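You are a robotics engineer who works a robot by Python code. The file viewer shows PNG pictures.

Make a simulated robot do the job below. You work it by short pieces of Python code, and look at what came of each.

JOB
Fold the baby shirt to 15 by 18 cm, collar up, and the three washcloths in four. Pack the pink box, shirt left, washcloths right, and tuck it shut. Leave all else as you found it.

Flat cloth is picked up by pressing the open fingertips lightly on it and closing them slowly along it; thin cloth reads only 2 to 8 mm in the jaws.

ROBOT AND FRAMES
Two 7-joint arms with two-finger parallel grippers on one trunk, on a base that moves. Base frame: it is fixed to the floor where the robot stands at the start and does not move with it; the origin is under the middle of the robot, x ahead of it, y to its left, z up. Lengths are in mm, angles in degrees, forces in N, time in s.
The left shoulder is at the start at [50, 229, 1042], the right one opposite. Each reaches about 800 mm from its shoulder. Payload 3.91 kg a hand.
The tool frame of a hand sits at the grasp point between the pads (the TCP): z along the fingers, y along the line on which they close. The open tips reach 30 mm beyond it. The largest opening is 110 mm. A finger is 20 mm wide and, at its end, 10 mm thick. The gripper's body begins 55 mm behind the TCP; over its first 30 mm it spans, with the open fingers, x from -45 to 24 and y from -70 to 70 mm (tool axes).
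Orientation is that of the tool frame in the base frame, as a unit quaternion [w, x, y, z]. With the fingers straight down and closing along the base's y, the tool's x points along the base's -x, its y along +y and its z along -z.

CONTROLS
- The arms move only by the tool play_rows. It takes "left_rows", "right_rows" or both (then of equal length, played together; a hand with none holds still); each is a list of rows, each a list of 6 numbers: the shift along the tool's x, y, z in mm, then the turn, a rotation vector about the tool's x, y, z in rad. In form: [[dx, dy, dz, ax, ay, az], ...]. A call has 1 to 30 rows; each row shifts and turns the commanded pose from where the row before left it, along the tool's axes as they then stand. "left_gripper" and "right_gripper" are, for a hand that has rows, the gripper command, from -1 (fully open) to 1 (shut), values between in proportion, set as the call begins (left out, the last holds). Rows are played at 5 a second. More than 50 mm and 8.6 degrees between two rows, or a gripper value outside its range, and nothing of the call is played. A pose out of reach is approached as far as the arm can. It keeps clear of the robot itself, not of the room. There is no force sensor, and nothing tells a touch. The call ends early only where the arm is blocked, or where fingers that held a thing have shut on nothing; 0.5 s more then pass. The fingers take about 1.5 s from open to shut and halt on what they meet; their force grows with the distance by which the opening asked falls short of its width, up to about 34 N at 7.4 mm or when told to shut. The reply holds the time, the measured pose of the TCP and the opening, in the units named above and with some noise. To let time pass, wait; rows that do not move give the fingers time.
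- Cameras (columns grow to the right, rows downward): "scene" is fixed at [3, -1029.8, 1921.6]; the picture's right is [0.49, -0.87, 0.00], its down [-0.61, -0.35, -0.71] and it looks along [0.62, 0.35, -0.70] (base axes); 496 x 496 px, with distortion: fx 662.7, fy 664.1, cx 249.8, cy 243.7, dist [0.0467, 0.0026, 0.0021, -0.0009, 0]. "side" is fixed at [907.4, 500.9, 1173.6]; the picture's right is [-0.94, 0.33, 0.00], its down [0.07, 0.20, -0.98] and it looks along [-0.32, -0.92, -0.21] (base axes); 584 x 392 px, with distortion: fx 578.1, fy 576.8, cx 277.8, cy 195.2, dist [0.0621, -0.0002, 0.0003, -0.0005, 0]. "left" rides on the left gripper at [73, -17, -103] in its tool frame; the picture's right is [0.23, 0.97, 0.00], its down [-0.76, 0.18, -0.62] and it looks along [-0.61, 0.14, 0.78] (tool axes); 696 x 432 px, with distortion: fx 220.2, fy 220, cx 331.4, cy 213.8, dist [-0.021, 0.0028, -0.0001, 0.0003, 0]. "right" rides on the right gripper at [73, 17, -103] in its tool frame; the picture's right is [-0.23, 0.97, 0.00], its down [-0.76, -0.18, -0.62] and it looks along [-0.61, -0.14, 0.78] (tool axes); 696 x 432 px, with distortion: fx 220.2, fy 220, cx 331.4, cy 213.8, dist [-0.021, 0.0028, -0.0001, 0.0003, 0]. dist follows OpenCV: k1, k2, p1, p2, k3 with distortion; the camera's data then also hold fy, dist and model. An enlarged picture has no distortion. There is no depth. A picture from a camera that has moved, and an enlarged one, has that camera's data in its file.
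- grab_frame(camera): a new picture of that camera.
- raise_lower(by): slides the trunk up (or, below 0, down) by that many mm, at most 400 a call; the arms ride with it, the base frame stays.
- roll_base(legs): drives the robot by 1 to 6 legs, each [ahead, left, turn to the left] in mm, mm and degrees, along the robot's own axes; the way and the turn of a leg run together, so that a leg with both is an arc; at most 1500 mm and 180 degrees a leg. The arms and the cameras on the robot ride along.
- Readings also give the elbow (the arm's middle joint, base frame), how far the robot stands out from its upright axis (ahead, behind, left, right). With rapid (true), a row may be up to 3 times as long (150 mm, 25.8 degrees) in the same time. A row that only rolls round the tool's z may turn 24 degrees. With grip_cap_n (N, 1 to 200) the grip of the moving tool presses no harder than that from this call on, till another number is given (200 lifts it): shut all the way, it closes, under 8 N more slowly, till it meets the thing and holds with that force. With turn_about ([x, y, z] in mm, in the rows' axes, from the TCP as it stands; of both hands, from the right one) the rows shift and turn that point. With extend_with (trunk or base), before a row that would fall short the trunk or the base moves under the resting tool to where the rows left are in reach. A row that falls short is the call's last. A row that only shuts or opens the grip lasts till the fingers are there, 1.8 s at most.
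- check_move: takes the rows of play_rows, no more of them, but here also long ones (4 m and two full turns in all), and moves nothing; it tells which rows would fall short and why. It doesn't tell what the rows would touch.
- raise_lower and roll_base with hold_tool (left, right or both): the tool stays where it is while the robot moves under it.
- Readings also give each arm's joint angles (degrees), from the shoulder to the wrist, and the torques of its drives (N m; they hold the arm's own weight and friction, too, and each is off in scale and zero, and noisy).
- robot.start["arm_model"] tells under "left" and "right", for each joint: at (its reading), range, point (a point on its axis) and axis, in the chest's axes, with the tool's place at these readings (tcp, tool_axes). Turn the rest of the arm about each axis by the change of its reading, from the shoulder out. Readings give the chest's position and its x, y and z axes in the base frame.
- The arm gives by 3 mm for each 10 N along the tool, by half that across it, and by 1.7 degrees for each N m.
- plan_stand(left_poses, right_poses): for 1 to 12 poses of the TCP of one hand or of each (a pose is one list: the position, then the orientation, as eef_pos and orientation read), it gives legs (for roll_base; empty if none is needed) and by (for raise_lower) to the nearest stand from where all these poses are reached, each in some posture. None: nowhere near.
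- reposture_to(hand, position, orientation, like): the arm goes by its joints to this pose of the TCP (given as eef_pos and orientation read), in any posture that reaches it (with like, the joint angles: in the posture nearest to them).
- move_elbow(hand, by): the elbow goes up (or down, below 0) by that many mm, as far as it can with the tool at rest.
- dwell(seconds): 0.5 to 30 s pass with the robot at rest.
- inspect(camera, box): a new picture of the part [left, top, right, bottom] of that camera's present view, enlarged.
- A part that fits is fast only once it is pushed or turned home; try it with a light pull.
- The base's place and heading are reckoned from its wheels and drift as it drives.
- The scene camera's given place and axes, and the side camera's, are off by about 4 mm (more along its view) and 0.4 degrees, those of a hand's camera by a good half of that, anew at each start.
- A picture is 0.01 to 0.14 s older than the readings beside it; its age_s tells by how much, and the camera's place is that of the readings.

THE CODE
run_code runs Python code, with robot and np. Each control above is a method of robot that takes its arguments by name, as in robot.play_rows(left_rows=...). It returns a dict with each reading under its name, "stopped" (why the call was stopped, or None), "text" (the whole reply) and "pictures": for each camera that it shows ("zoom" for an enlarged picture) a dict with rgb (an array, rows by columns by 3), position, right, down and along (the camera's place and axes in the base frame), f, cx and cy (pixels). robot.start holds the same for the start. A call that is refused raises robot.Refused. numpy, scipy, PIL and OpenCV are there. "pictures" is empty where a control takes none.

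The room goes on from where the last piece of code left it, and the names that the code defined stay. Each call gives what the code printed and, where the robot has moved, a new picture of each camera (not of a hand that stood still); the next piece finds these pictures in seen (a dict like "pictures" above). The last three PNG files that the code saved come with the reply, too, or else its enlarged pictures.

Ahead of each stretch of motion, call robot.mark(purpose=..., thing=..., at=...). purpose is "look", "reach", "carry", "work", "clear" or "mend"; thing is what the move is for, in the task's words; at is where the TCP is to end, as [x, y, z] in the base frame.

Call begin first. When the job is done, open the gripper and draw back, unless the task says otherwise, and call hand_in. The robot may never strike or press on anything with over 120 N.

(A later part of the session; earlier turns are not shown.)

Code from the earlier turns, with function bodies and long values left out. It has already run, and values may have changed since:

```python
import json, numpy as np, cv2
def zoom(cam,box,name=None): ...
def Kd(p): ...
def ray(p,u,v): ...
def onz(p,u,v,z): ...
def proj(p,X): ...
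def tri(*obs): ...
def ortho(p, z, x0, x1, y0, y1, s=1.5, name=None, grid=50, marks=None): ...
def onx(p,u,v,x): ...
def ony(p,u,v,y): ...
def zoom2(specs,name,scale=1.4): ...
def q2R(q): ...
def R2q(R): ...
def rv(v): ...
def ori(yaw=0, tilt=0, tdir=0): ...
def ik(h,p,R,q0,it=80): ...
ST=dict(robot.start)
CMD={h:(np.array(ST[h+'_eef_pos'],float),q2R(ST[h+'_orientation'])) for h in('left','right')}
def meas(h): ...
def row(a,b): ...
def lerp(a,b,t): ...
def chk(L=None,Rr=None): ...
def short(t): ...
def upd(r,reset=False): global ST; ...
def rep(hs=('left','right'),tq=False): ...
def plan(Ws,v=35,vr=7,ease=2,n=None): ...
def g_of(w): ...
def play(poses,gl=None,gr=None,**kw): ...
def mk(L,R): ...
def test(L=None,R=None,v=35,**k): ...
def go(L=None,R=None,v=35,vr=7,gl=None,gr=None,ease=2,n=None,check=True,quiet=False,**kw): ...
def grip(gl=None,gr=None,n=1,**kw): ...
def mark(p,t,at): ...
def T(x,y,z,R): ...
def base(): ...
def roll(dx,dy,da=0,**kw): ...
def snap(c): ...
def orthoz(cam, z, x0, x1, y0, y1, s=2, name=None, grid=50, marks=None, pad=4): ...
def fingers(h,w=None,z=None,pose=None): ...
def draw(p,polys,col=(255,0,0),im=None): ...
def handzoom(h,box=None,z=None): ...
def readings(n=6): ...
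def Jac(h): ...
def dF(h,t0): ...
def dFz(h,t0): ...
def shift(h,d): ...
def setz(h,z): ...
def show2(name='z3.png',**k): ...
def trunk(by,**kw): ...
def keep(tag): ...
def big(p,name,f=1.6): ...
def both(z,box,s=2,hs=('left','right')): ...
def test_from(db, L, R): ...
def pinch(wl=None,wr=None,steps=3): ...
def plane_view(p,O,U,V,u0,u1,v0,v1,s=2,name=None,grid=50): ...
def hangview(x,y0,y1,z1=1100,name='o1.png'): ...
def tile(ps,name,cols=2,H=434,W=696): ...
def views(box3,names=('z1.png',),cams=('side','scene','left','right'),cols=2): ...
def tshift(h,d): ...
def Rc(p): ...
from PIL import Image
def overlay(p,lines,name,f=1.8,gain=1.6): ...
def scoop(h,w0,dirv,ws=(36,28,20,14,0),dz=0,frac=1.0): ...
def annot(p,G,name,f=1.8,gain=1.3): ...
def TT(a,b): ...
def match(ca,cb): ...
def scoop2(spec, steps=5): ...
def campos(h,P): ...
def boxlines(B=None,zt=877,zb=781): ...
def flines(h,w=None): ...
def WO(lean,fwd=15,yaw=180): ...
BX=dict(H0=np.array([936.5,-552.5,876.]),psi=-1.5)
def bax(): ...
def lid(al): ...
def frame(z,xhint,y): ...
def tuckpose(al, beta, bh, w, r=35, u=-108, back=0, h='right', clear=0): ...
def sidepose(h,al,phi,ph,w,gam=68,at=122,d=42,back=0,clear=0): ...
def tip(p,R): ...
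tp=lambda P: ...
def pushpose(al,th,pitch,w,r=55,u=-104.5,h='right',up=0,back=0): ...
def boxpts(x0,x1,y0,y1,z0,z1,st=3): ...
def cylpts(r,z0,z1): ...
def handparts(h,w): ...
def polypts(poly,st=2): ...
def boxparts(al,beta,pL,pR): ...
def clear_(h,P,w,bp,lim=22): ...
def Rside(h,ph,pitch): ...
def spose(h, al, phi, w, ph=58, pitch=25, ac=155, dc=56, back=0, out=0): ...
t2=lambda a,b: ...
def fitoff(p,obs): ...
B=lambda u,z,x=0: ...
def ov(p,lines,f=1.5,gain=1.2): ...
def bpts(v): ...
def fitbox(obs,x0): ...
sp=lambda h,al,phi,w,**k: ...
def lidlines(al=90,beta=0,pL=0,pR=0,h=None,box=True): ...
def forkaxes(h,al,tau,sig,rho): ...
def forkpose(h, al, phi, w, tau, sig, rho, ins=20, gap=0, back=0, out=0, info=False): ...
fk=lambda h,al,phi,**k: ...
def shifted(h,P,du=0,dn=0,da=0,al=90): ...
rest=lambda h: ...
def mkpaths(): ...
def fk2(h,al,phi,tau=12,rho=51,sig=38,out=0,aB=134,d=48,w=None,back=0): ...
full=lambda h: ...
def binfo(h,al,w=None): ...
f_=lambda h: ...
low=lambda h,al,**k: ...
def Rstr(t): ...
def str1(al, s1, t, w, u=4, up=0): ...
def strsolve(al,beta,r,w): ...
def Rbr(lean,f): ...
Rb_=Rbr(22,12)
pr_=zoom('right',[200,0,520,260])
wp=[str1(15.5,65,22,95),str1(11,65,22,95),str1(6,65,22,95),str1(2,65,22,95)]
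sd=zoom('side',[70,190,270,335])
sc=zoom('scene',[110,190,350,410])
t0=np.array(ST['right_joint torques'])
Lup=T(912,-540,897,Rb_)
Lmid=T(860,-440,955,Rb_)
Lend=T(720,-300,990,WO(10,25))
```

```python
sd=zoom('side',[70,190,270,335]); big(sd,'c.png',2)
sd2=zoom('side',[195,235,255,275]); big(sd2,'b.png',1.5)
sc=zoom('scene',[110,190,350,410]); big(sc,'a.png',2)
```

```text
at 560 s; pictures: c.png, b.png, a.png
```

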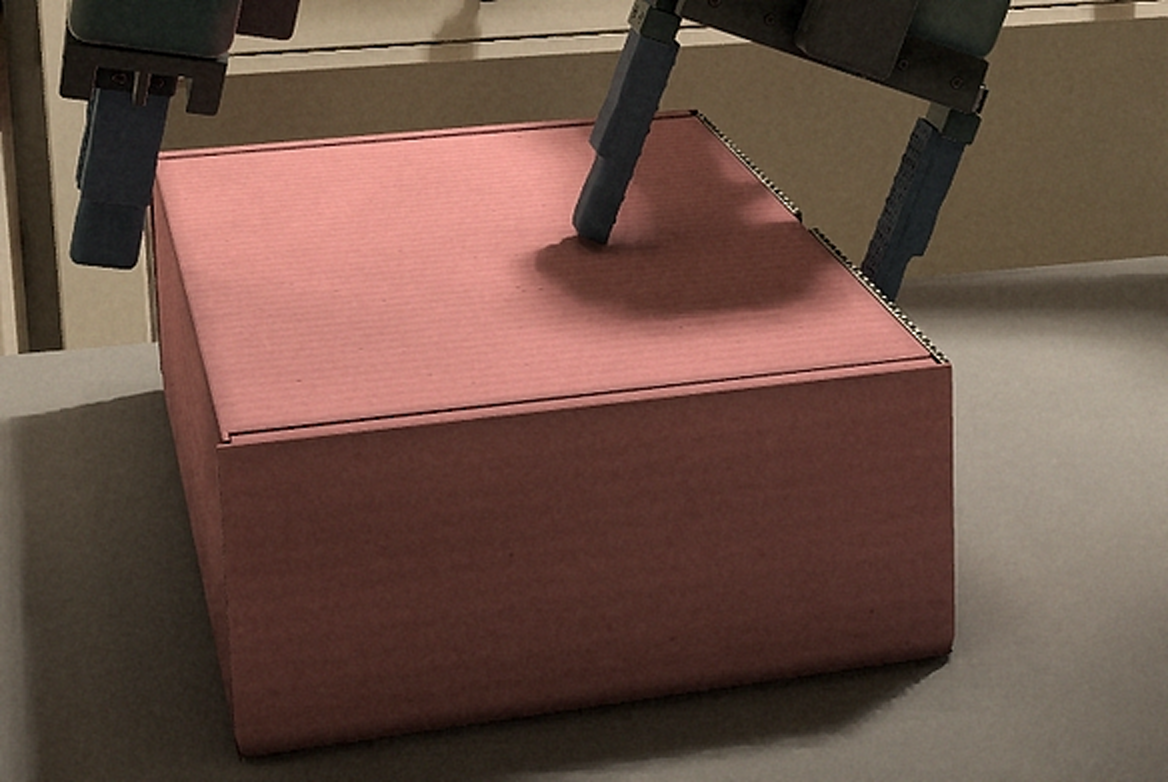

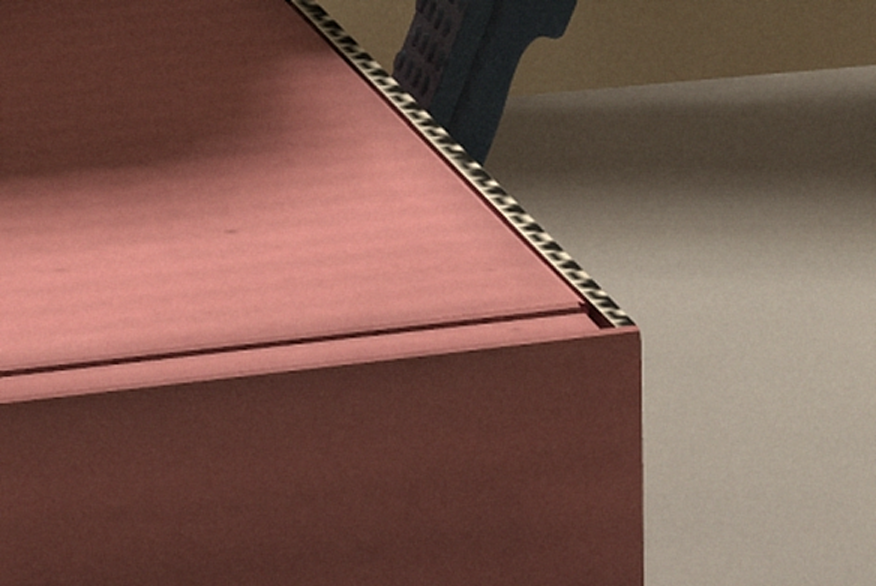

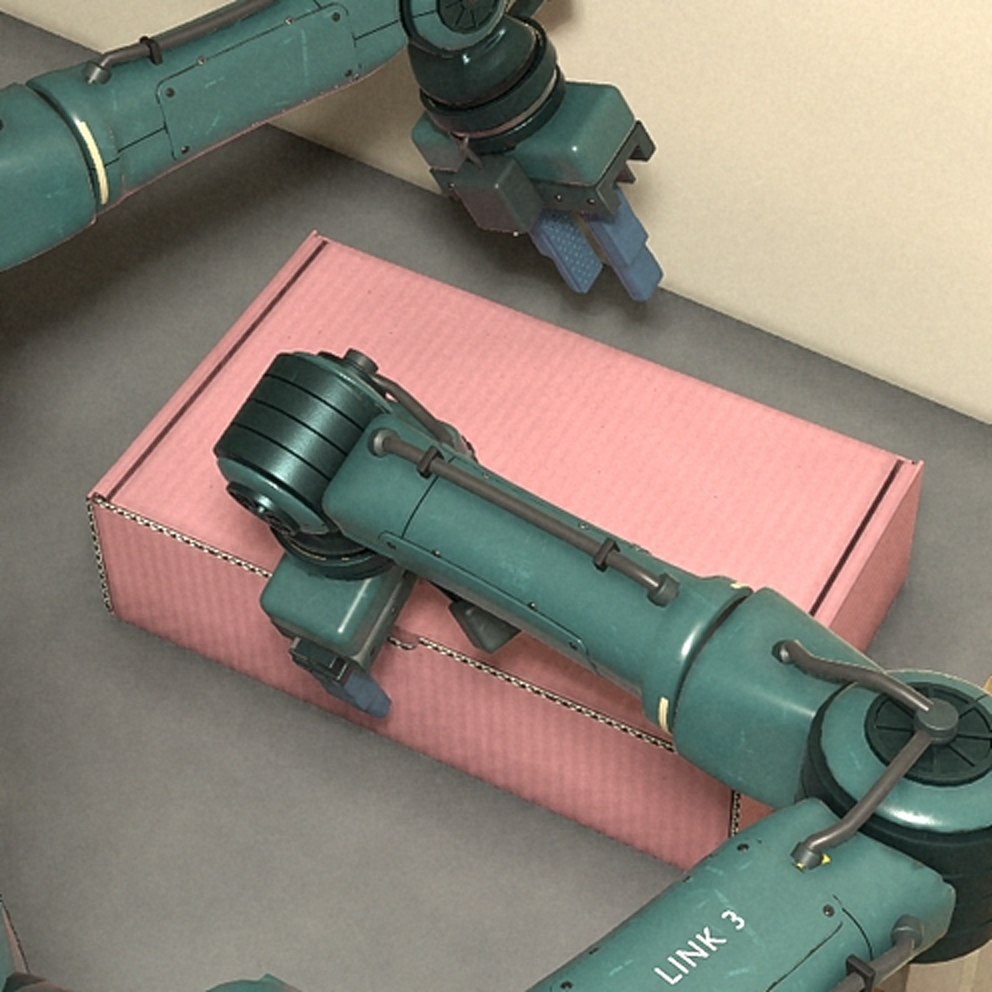

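```python
cR=CMD['right']; mv=lambda P,d:(P[0]+np.array(d,float),P[1])
Rp=[mv(cR,(8,0,12)),mv(cR,(40,0,13)),mv(cR,(70,0,13))]
Lp=[T(865,-455,950,Rb_),T(780,-350,990,WO(15,20)),T(660,-280,1000,WO(5,25))]
mark('mend','pink box',Rp[-1][0])
go(L=Lp,R=Rp,v=36,n=12,gl=100,ease=2)
sd=zoom('side',[40,190,250,340]); big(sd,'c.png',2)
sc=zoom('scene',[130,180,370,400]); big(sc,'a.png',2)
```

```text
left t 562.8 tcp [ 646.3 -277.4 1027.4] tip [ 659.  -279.9 1000.3] err [-1.   0.2  0.3] 0.2 w 100.1 elb [ 390.  -26. 1138.] q [  96   72  -80  128   83  -83 -123] 
right t 562.8 tcp [ 762.9 -555.6  896.9] tip [ 774.1 -555.4  869.1] err [-1.3 -0.2  0.8] 0.1 w 94.9 elb [ 580. -836. 1078.] q [ 81  16 -88  87  61 -82 -18]
at 563 s; pictures: scene, right, left, side, c.png, a.png
```

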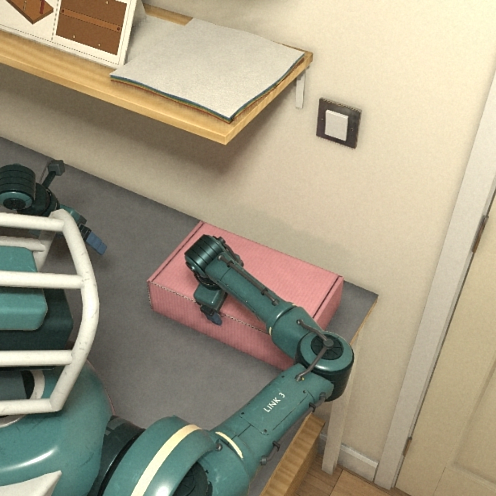

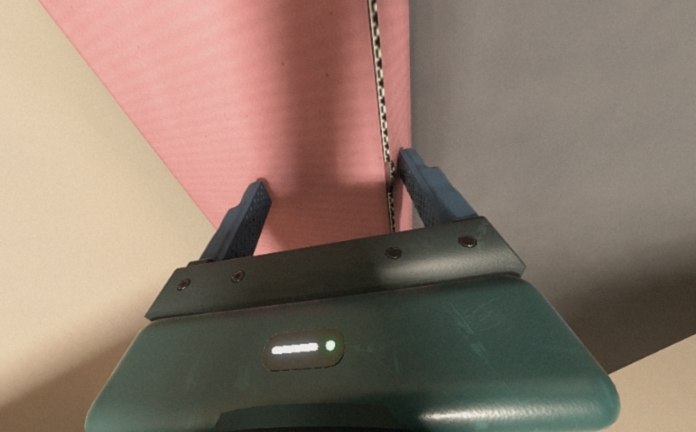

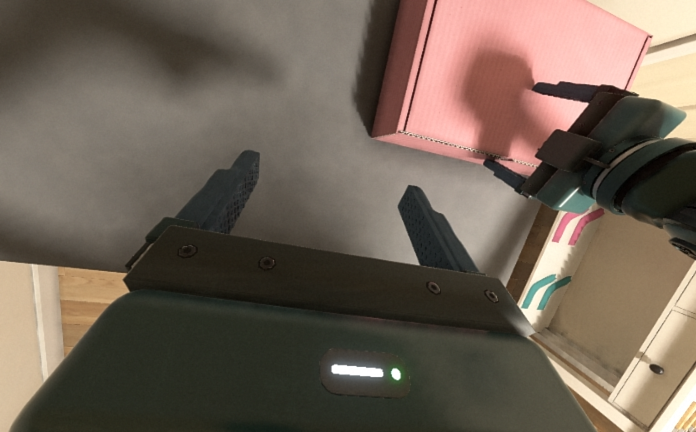

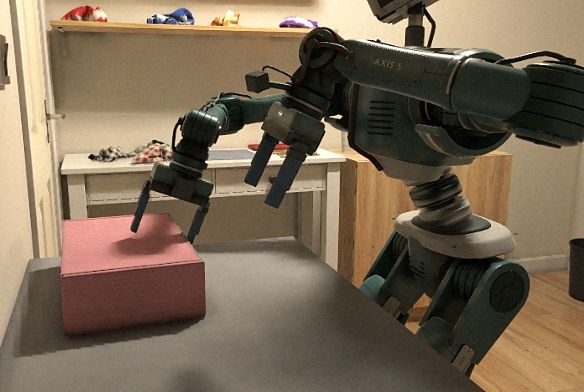

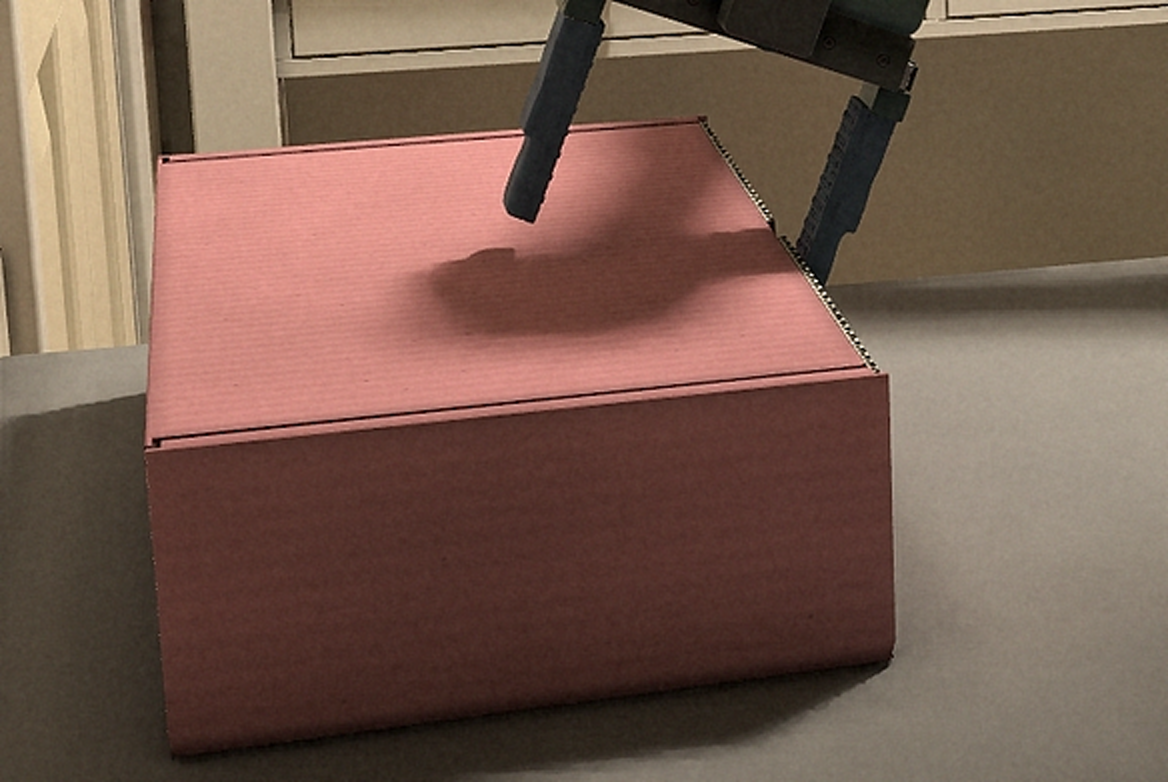

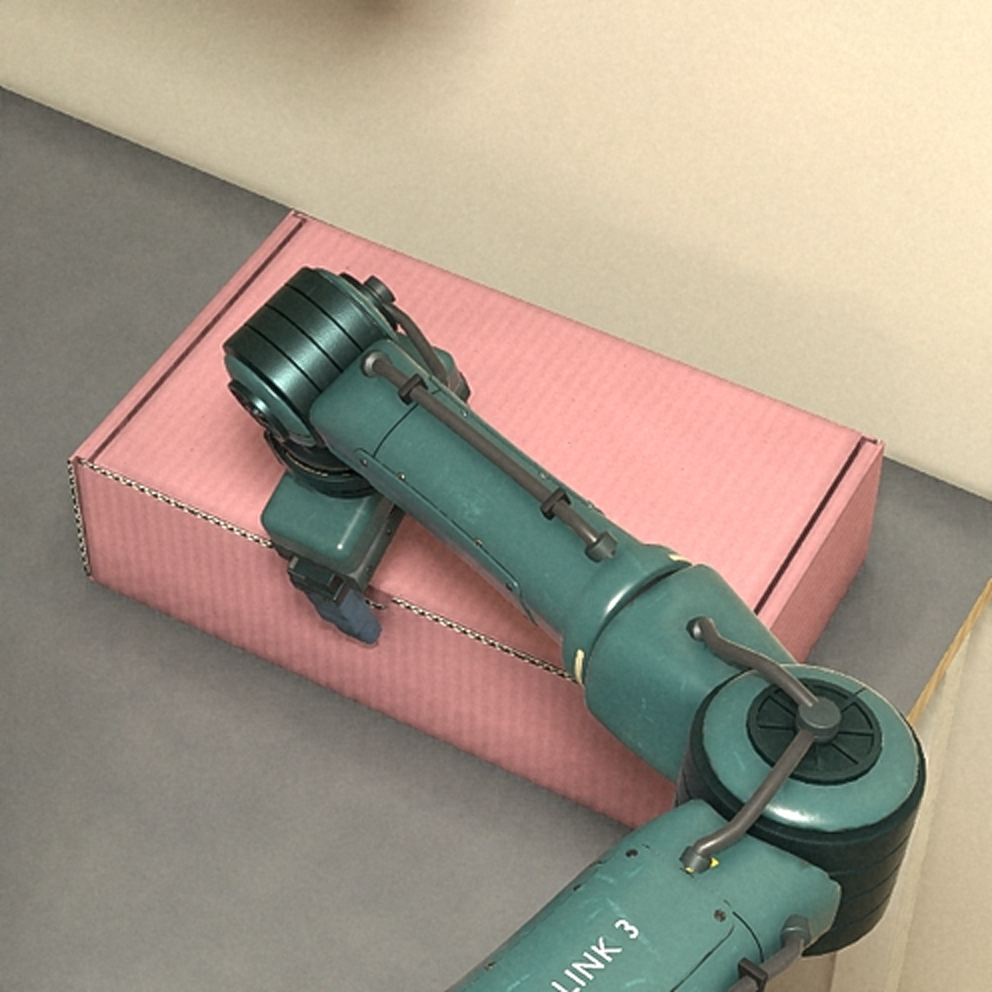

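```python
cR=CMD['right']
Rp=[mv(cR,(-22,-4,30)),mv(cR,(-70,-80,95)),T(640,-790,1000,ori(110,25,0))]
mark('clear','pink box',Rp[-1][0])
go(R=Rp,v=35,gr=105)
upd(robot.dwell(seconds=3))
sd=zoom('side',[40,190,250,340]); big(sd,'c.png',2)
sc=zoom('scene',[130,180,370,400]); big(sc,'a.png',2)
s1=snap('scene'); s0=robot.start['pictures']['scene']
Image.fromarray(np.hstack([s0['rgb'],s1['rgb']])).resize((1588,794),Image.BICUBIC).save('b.png')
```

```text
right t 565.4 tcp [ 626.8 -790.8 1027.4] tip [ 639.5 -790.6 1000.2] err [-0.5 -0.8  0.2] 0.3 w 104.9 elb [  414. -1053.  1131.] q [ 92  68 -74 133  80 -92 -46]
at 568 s; pictures: scene, right, side, c.png, a.png, b.png
```

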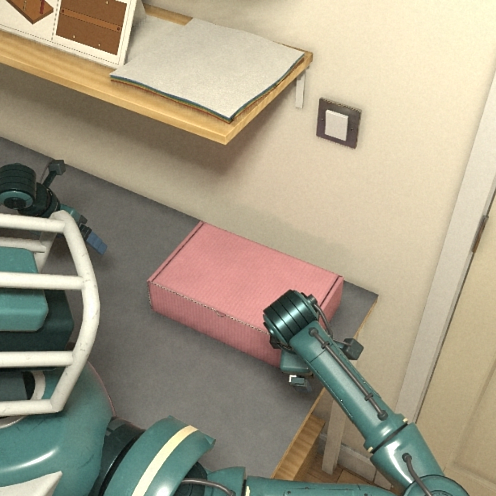

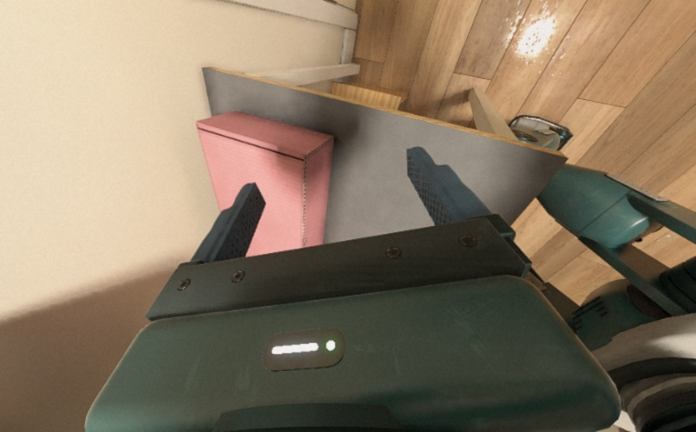

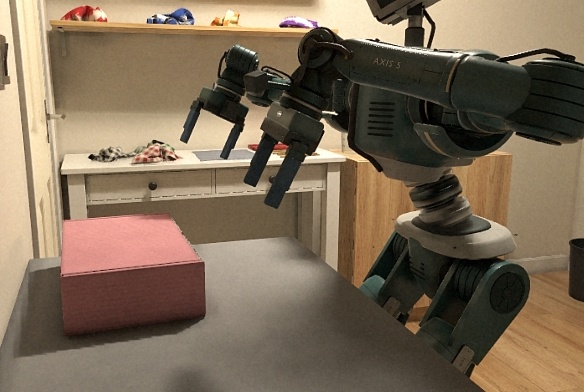

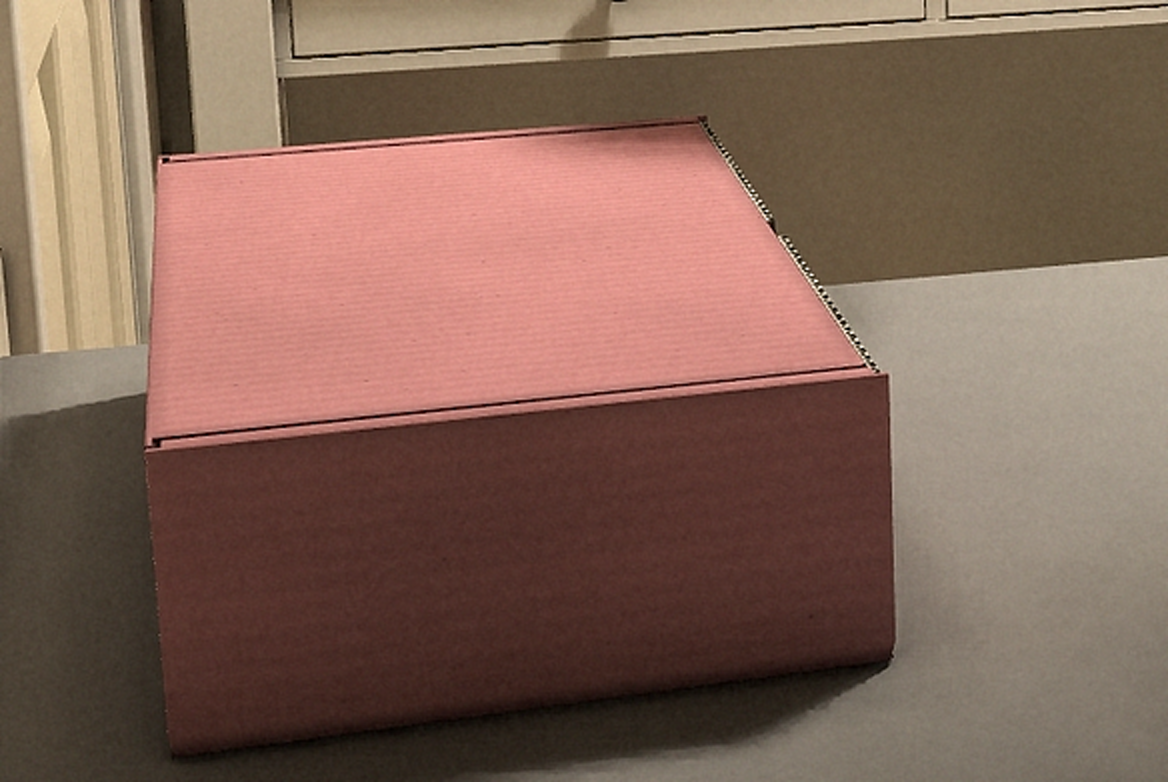

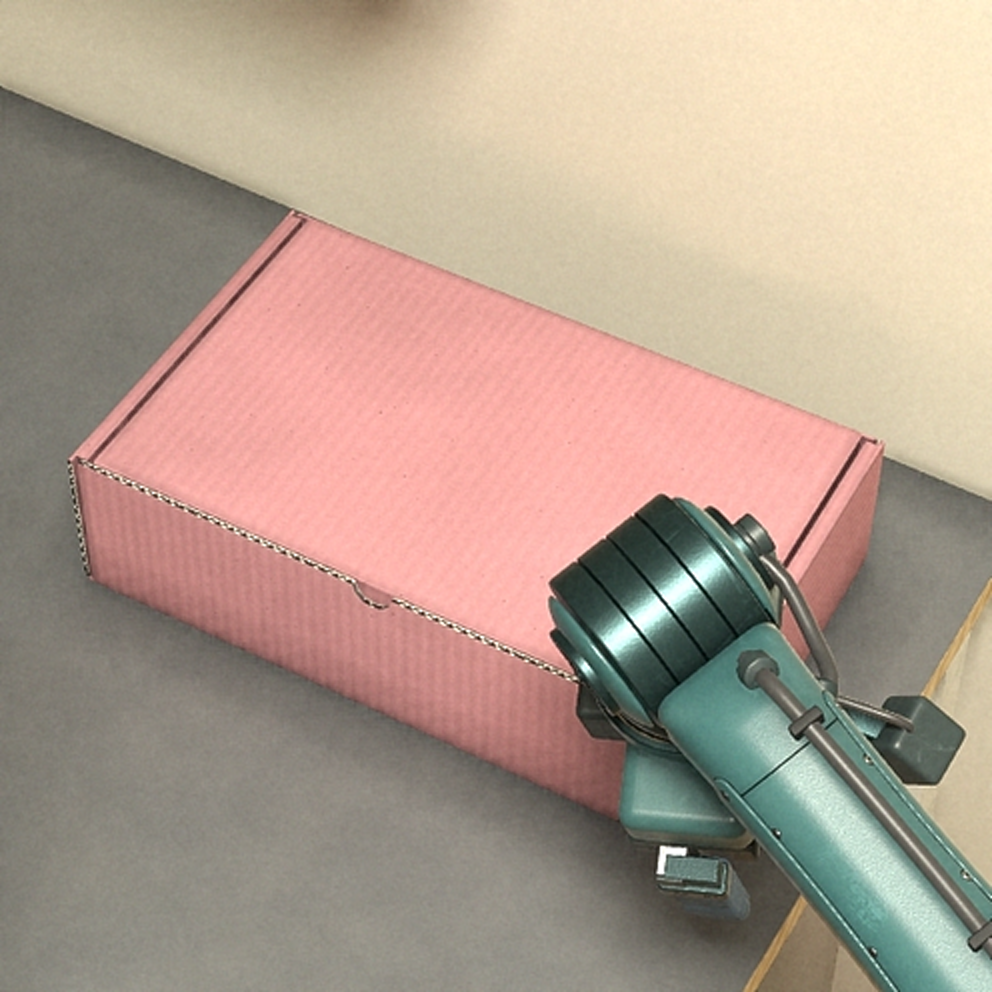

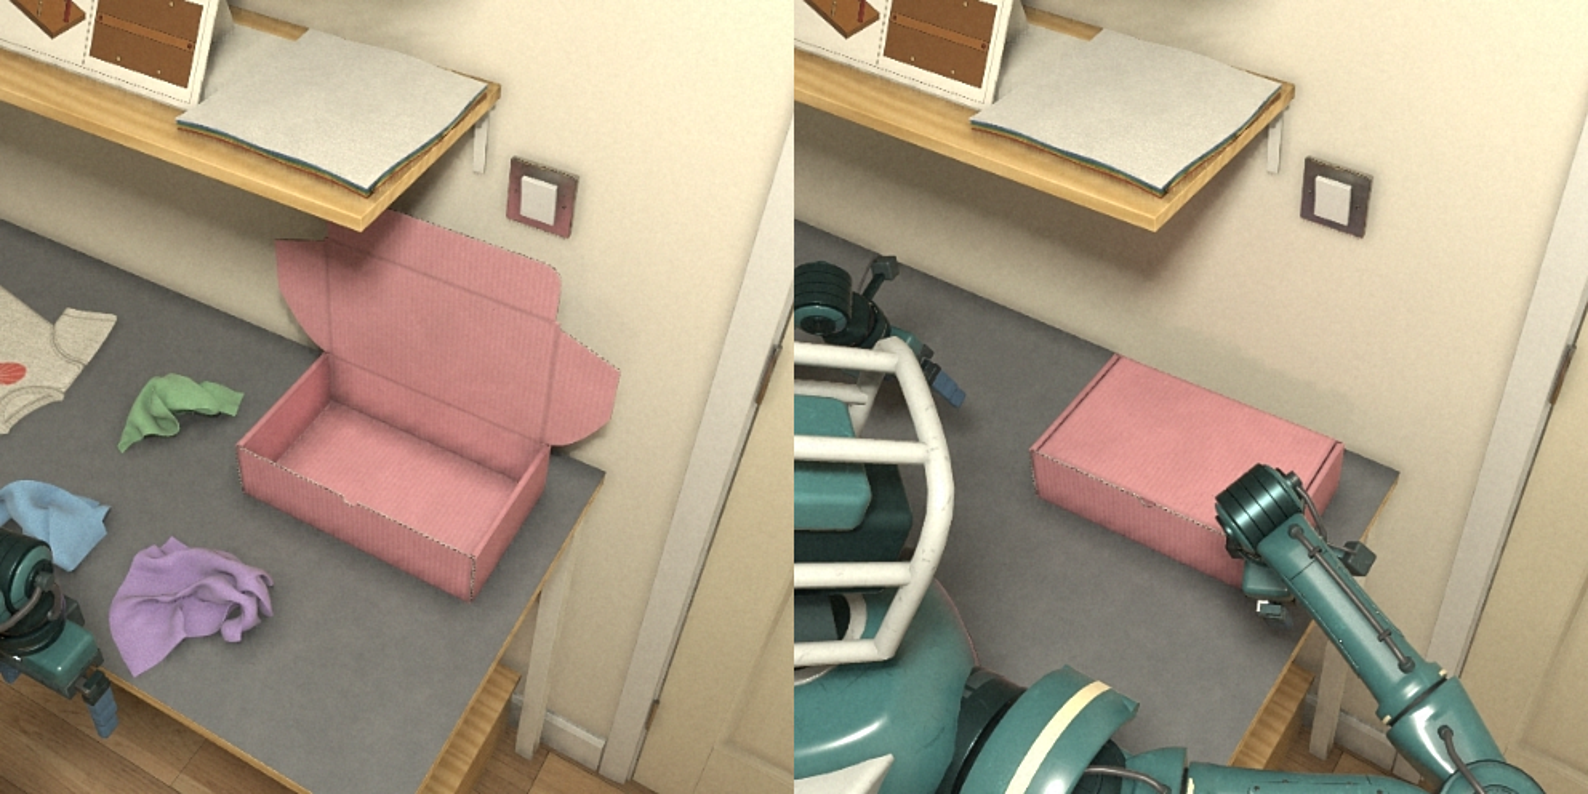

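Request:
hand_in()

```text
Handed in.
```

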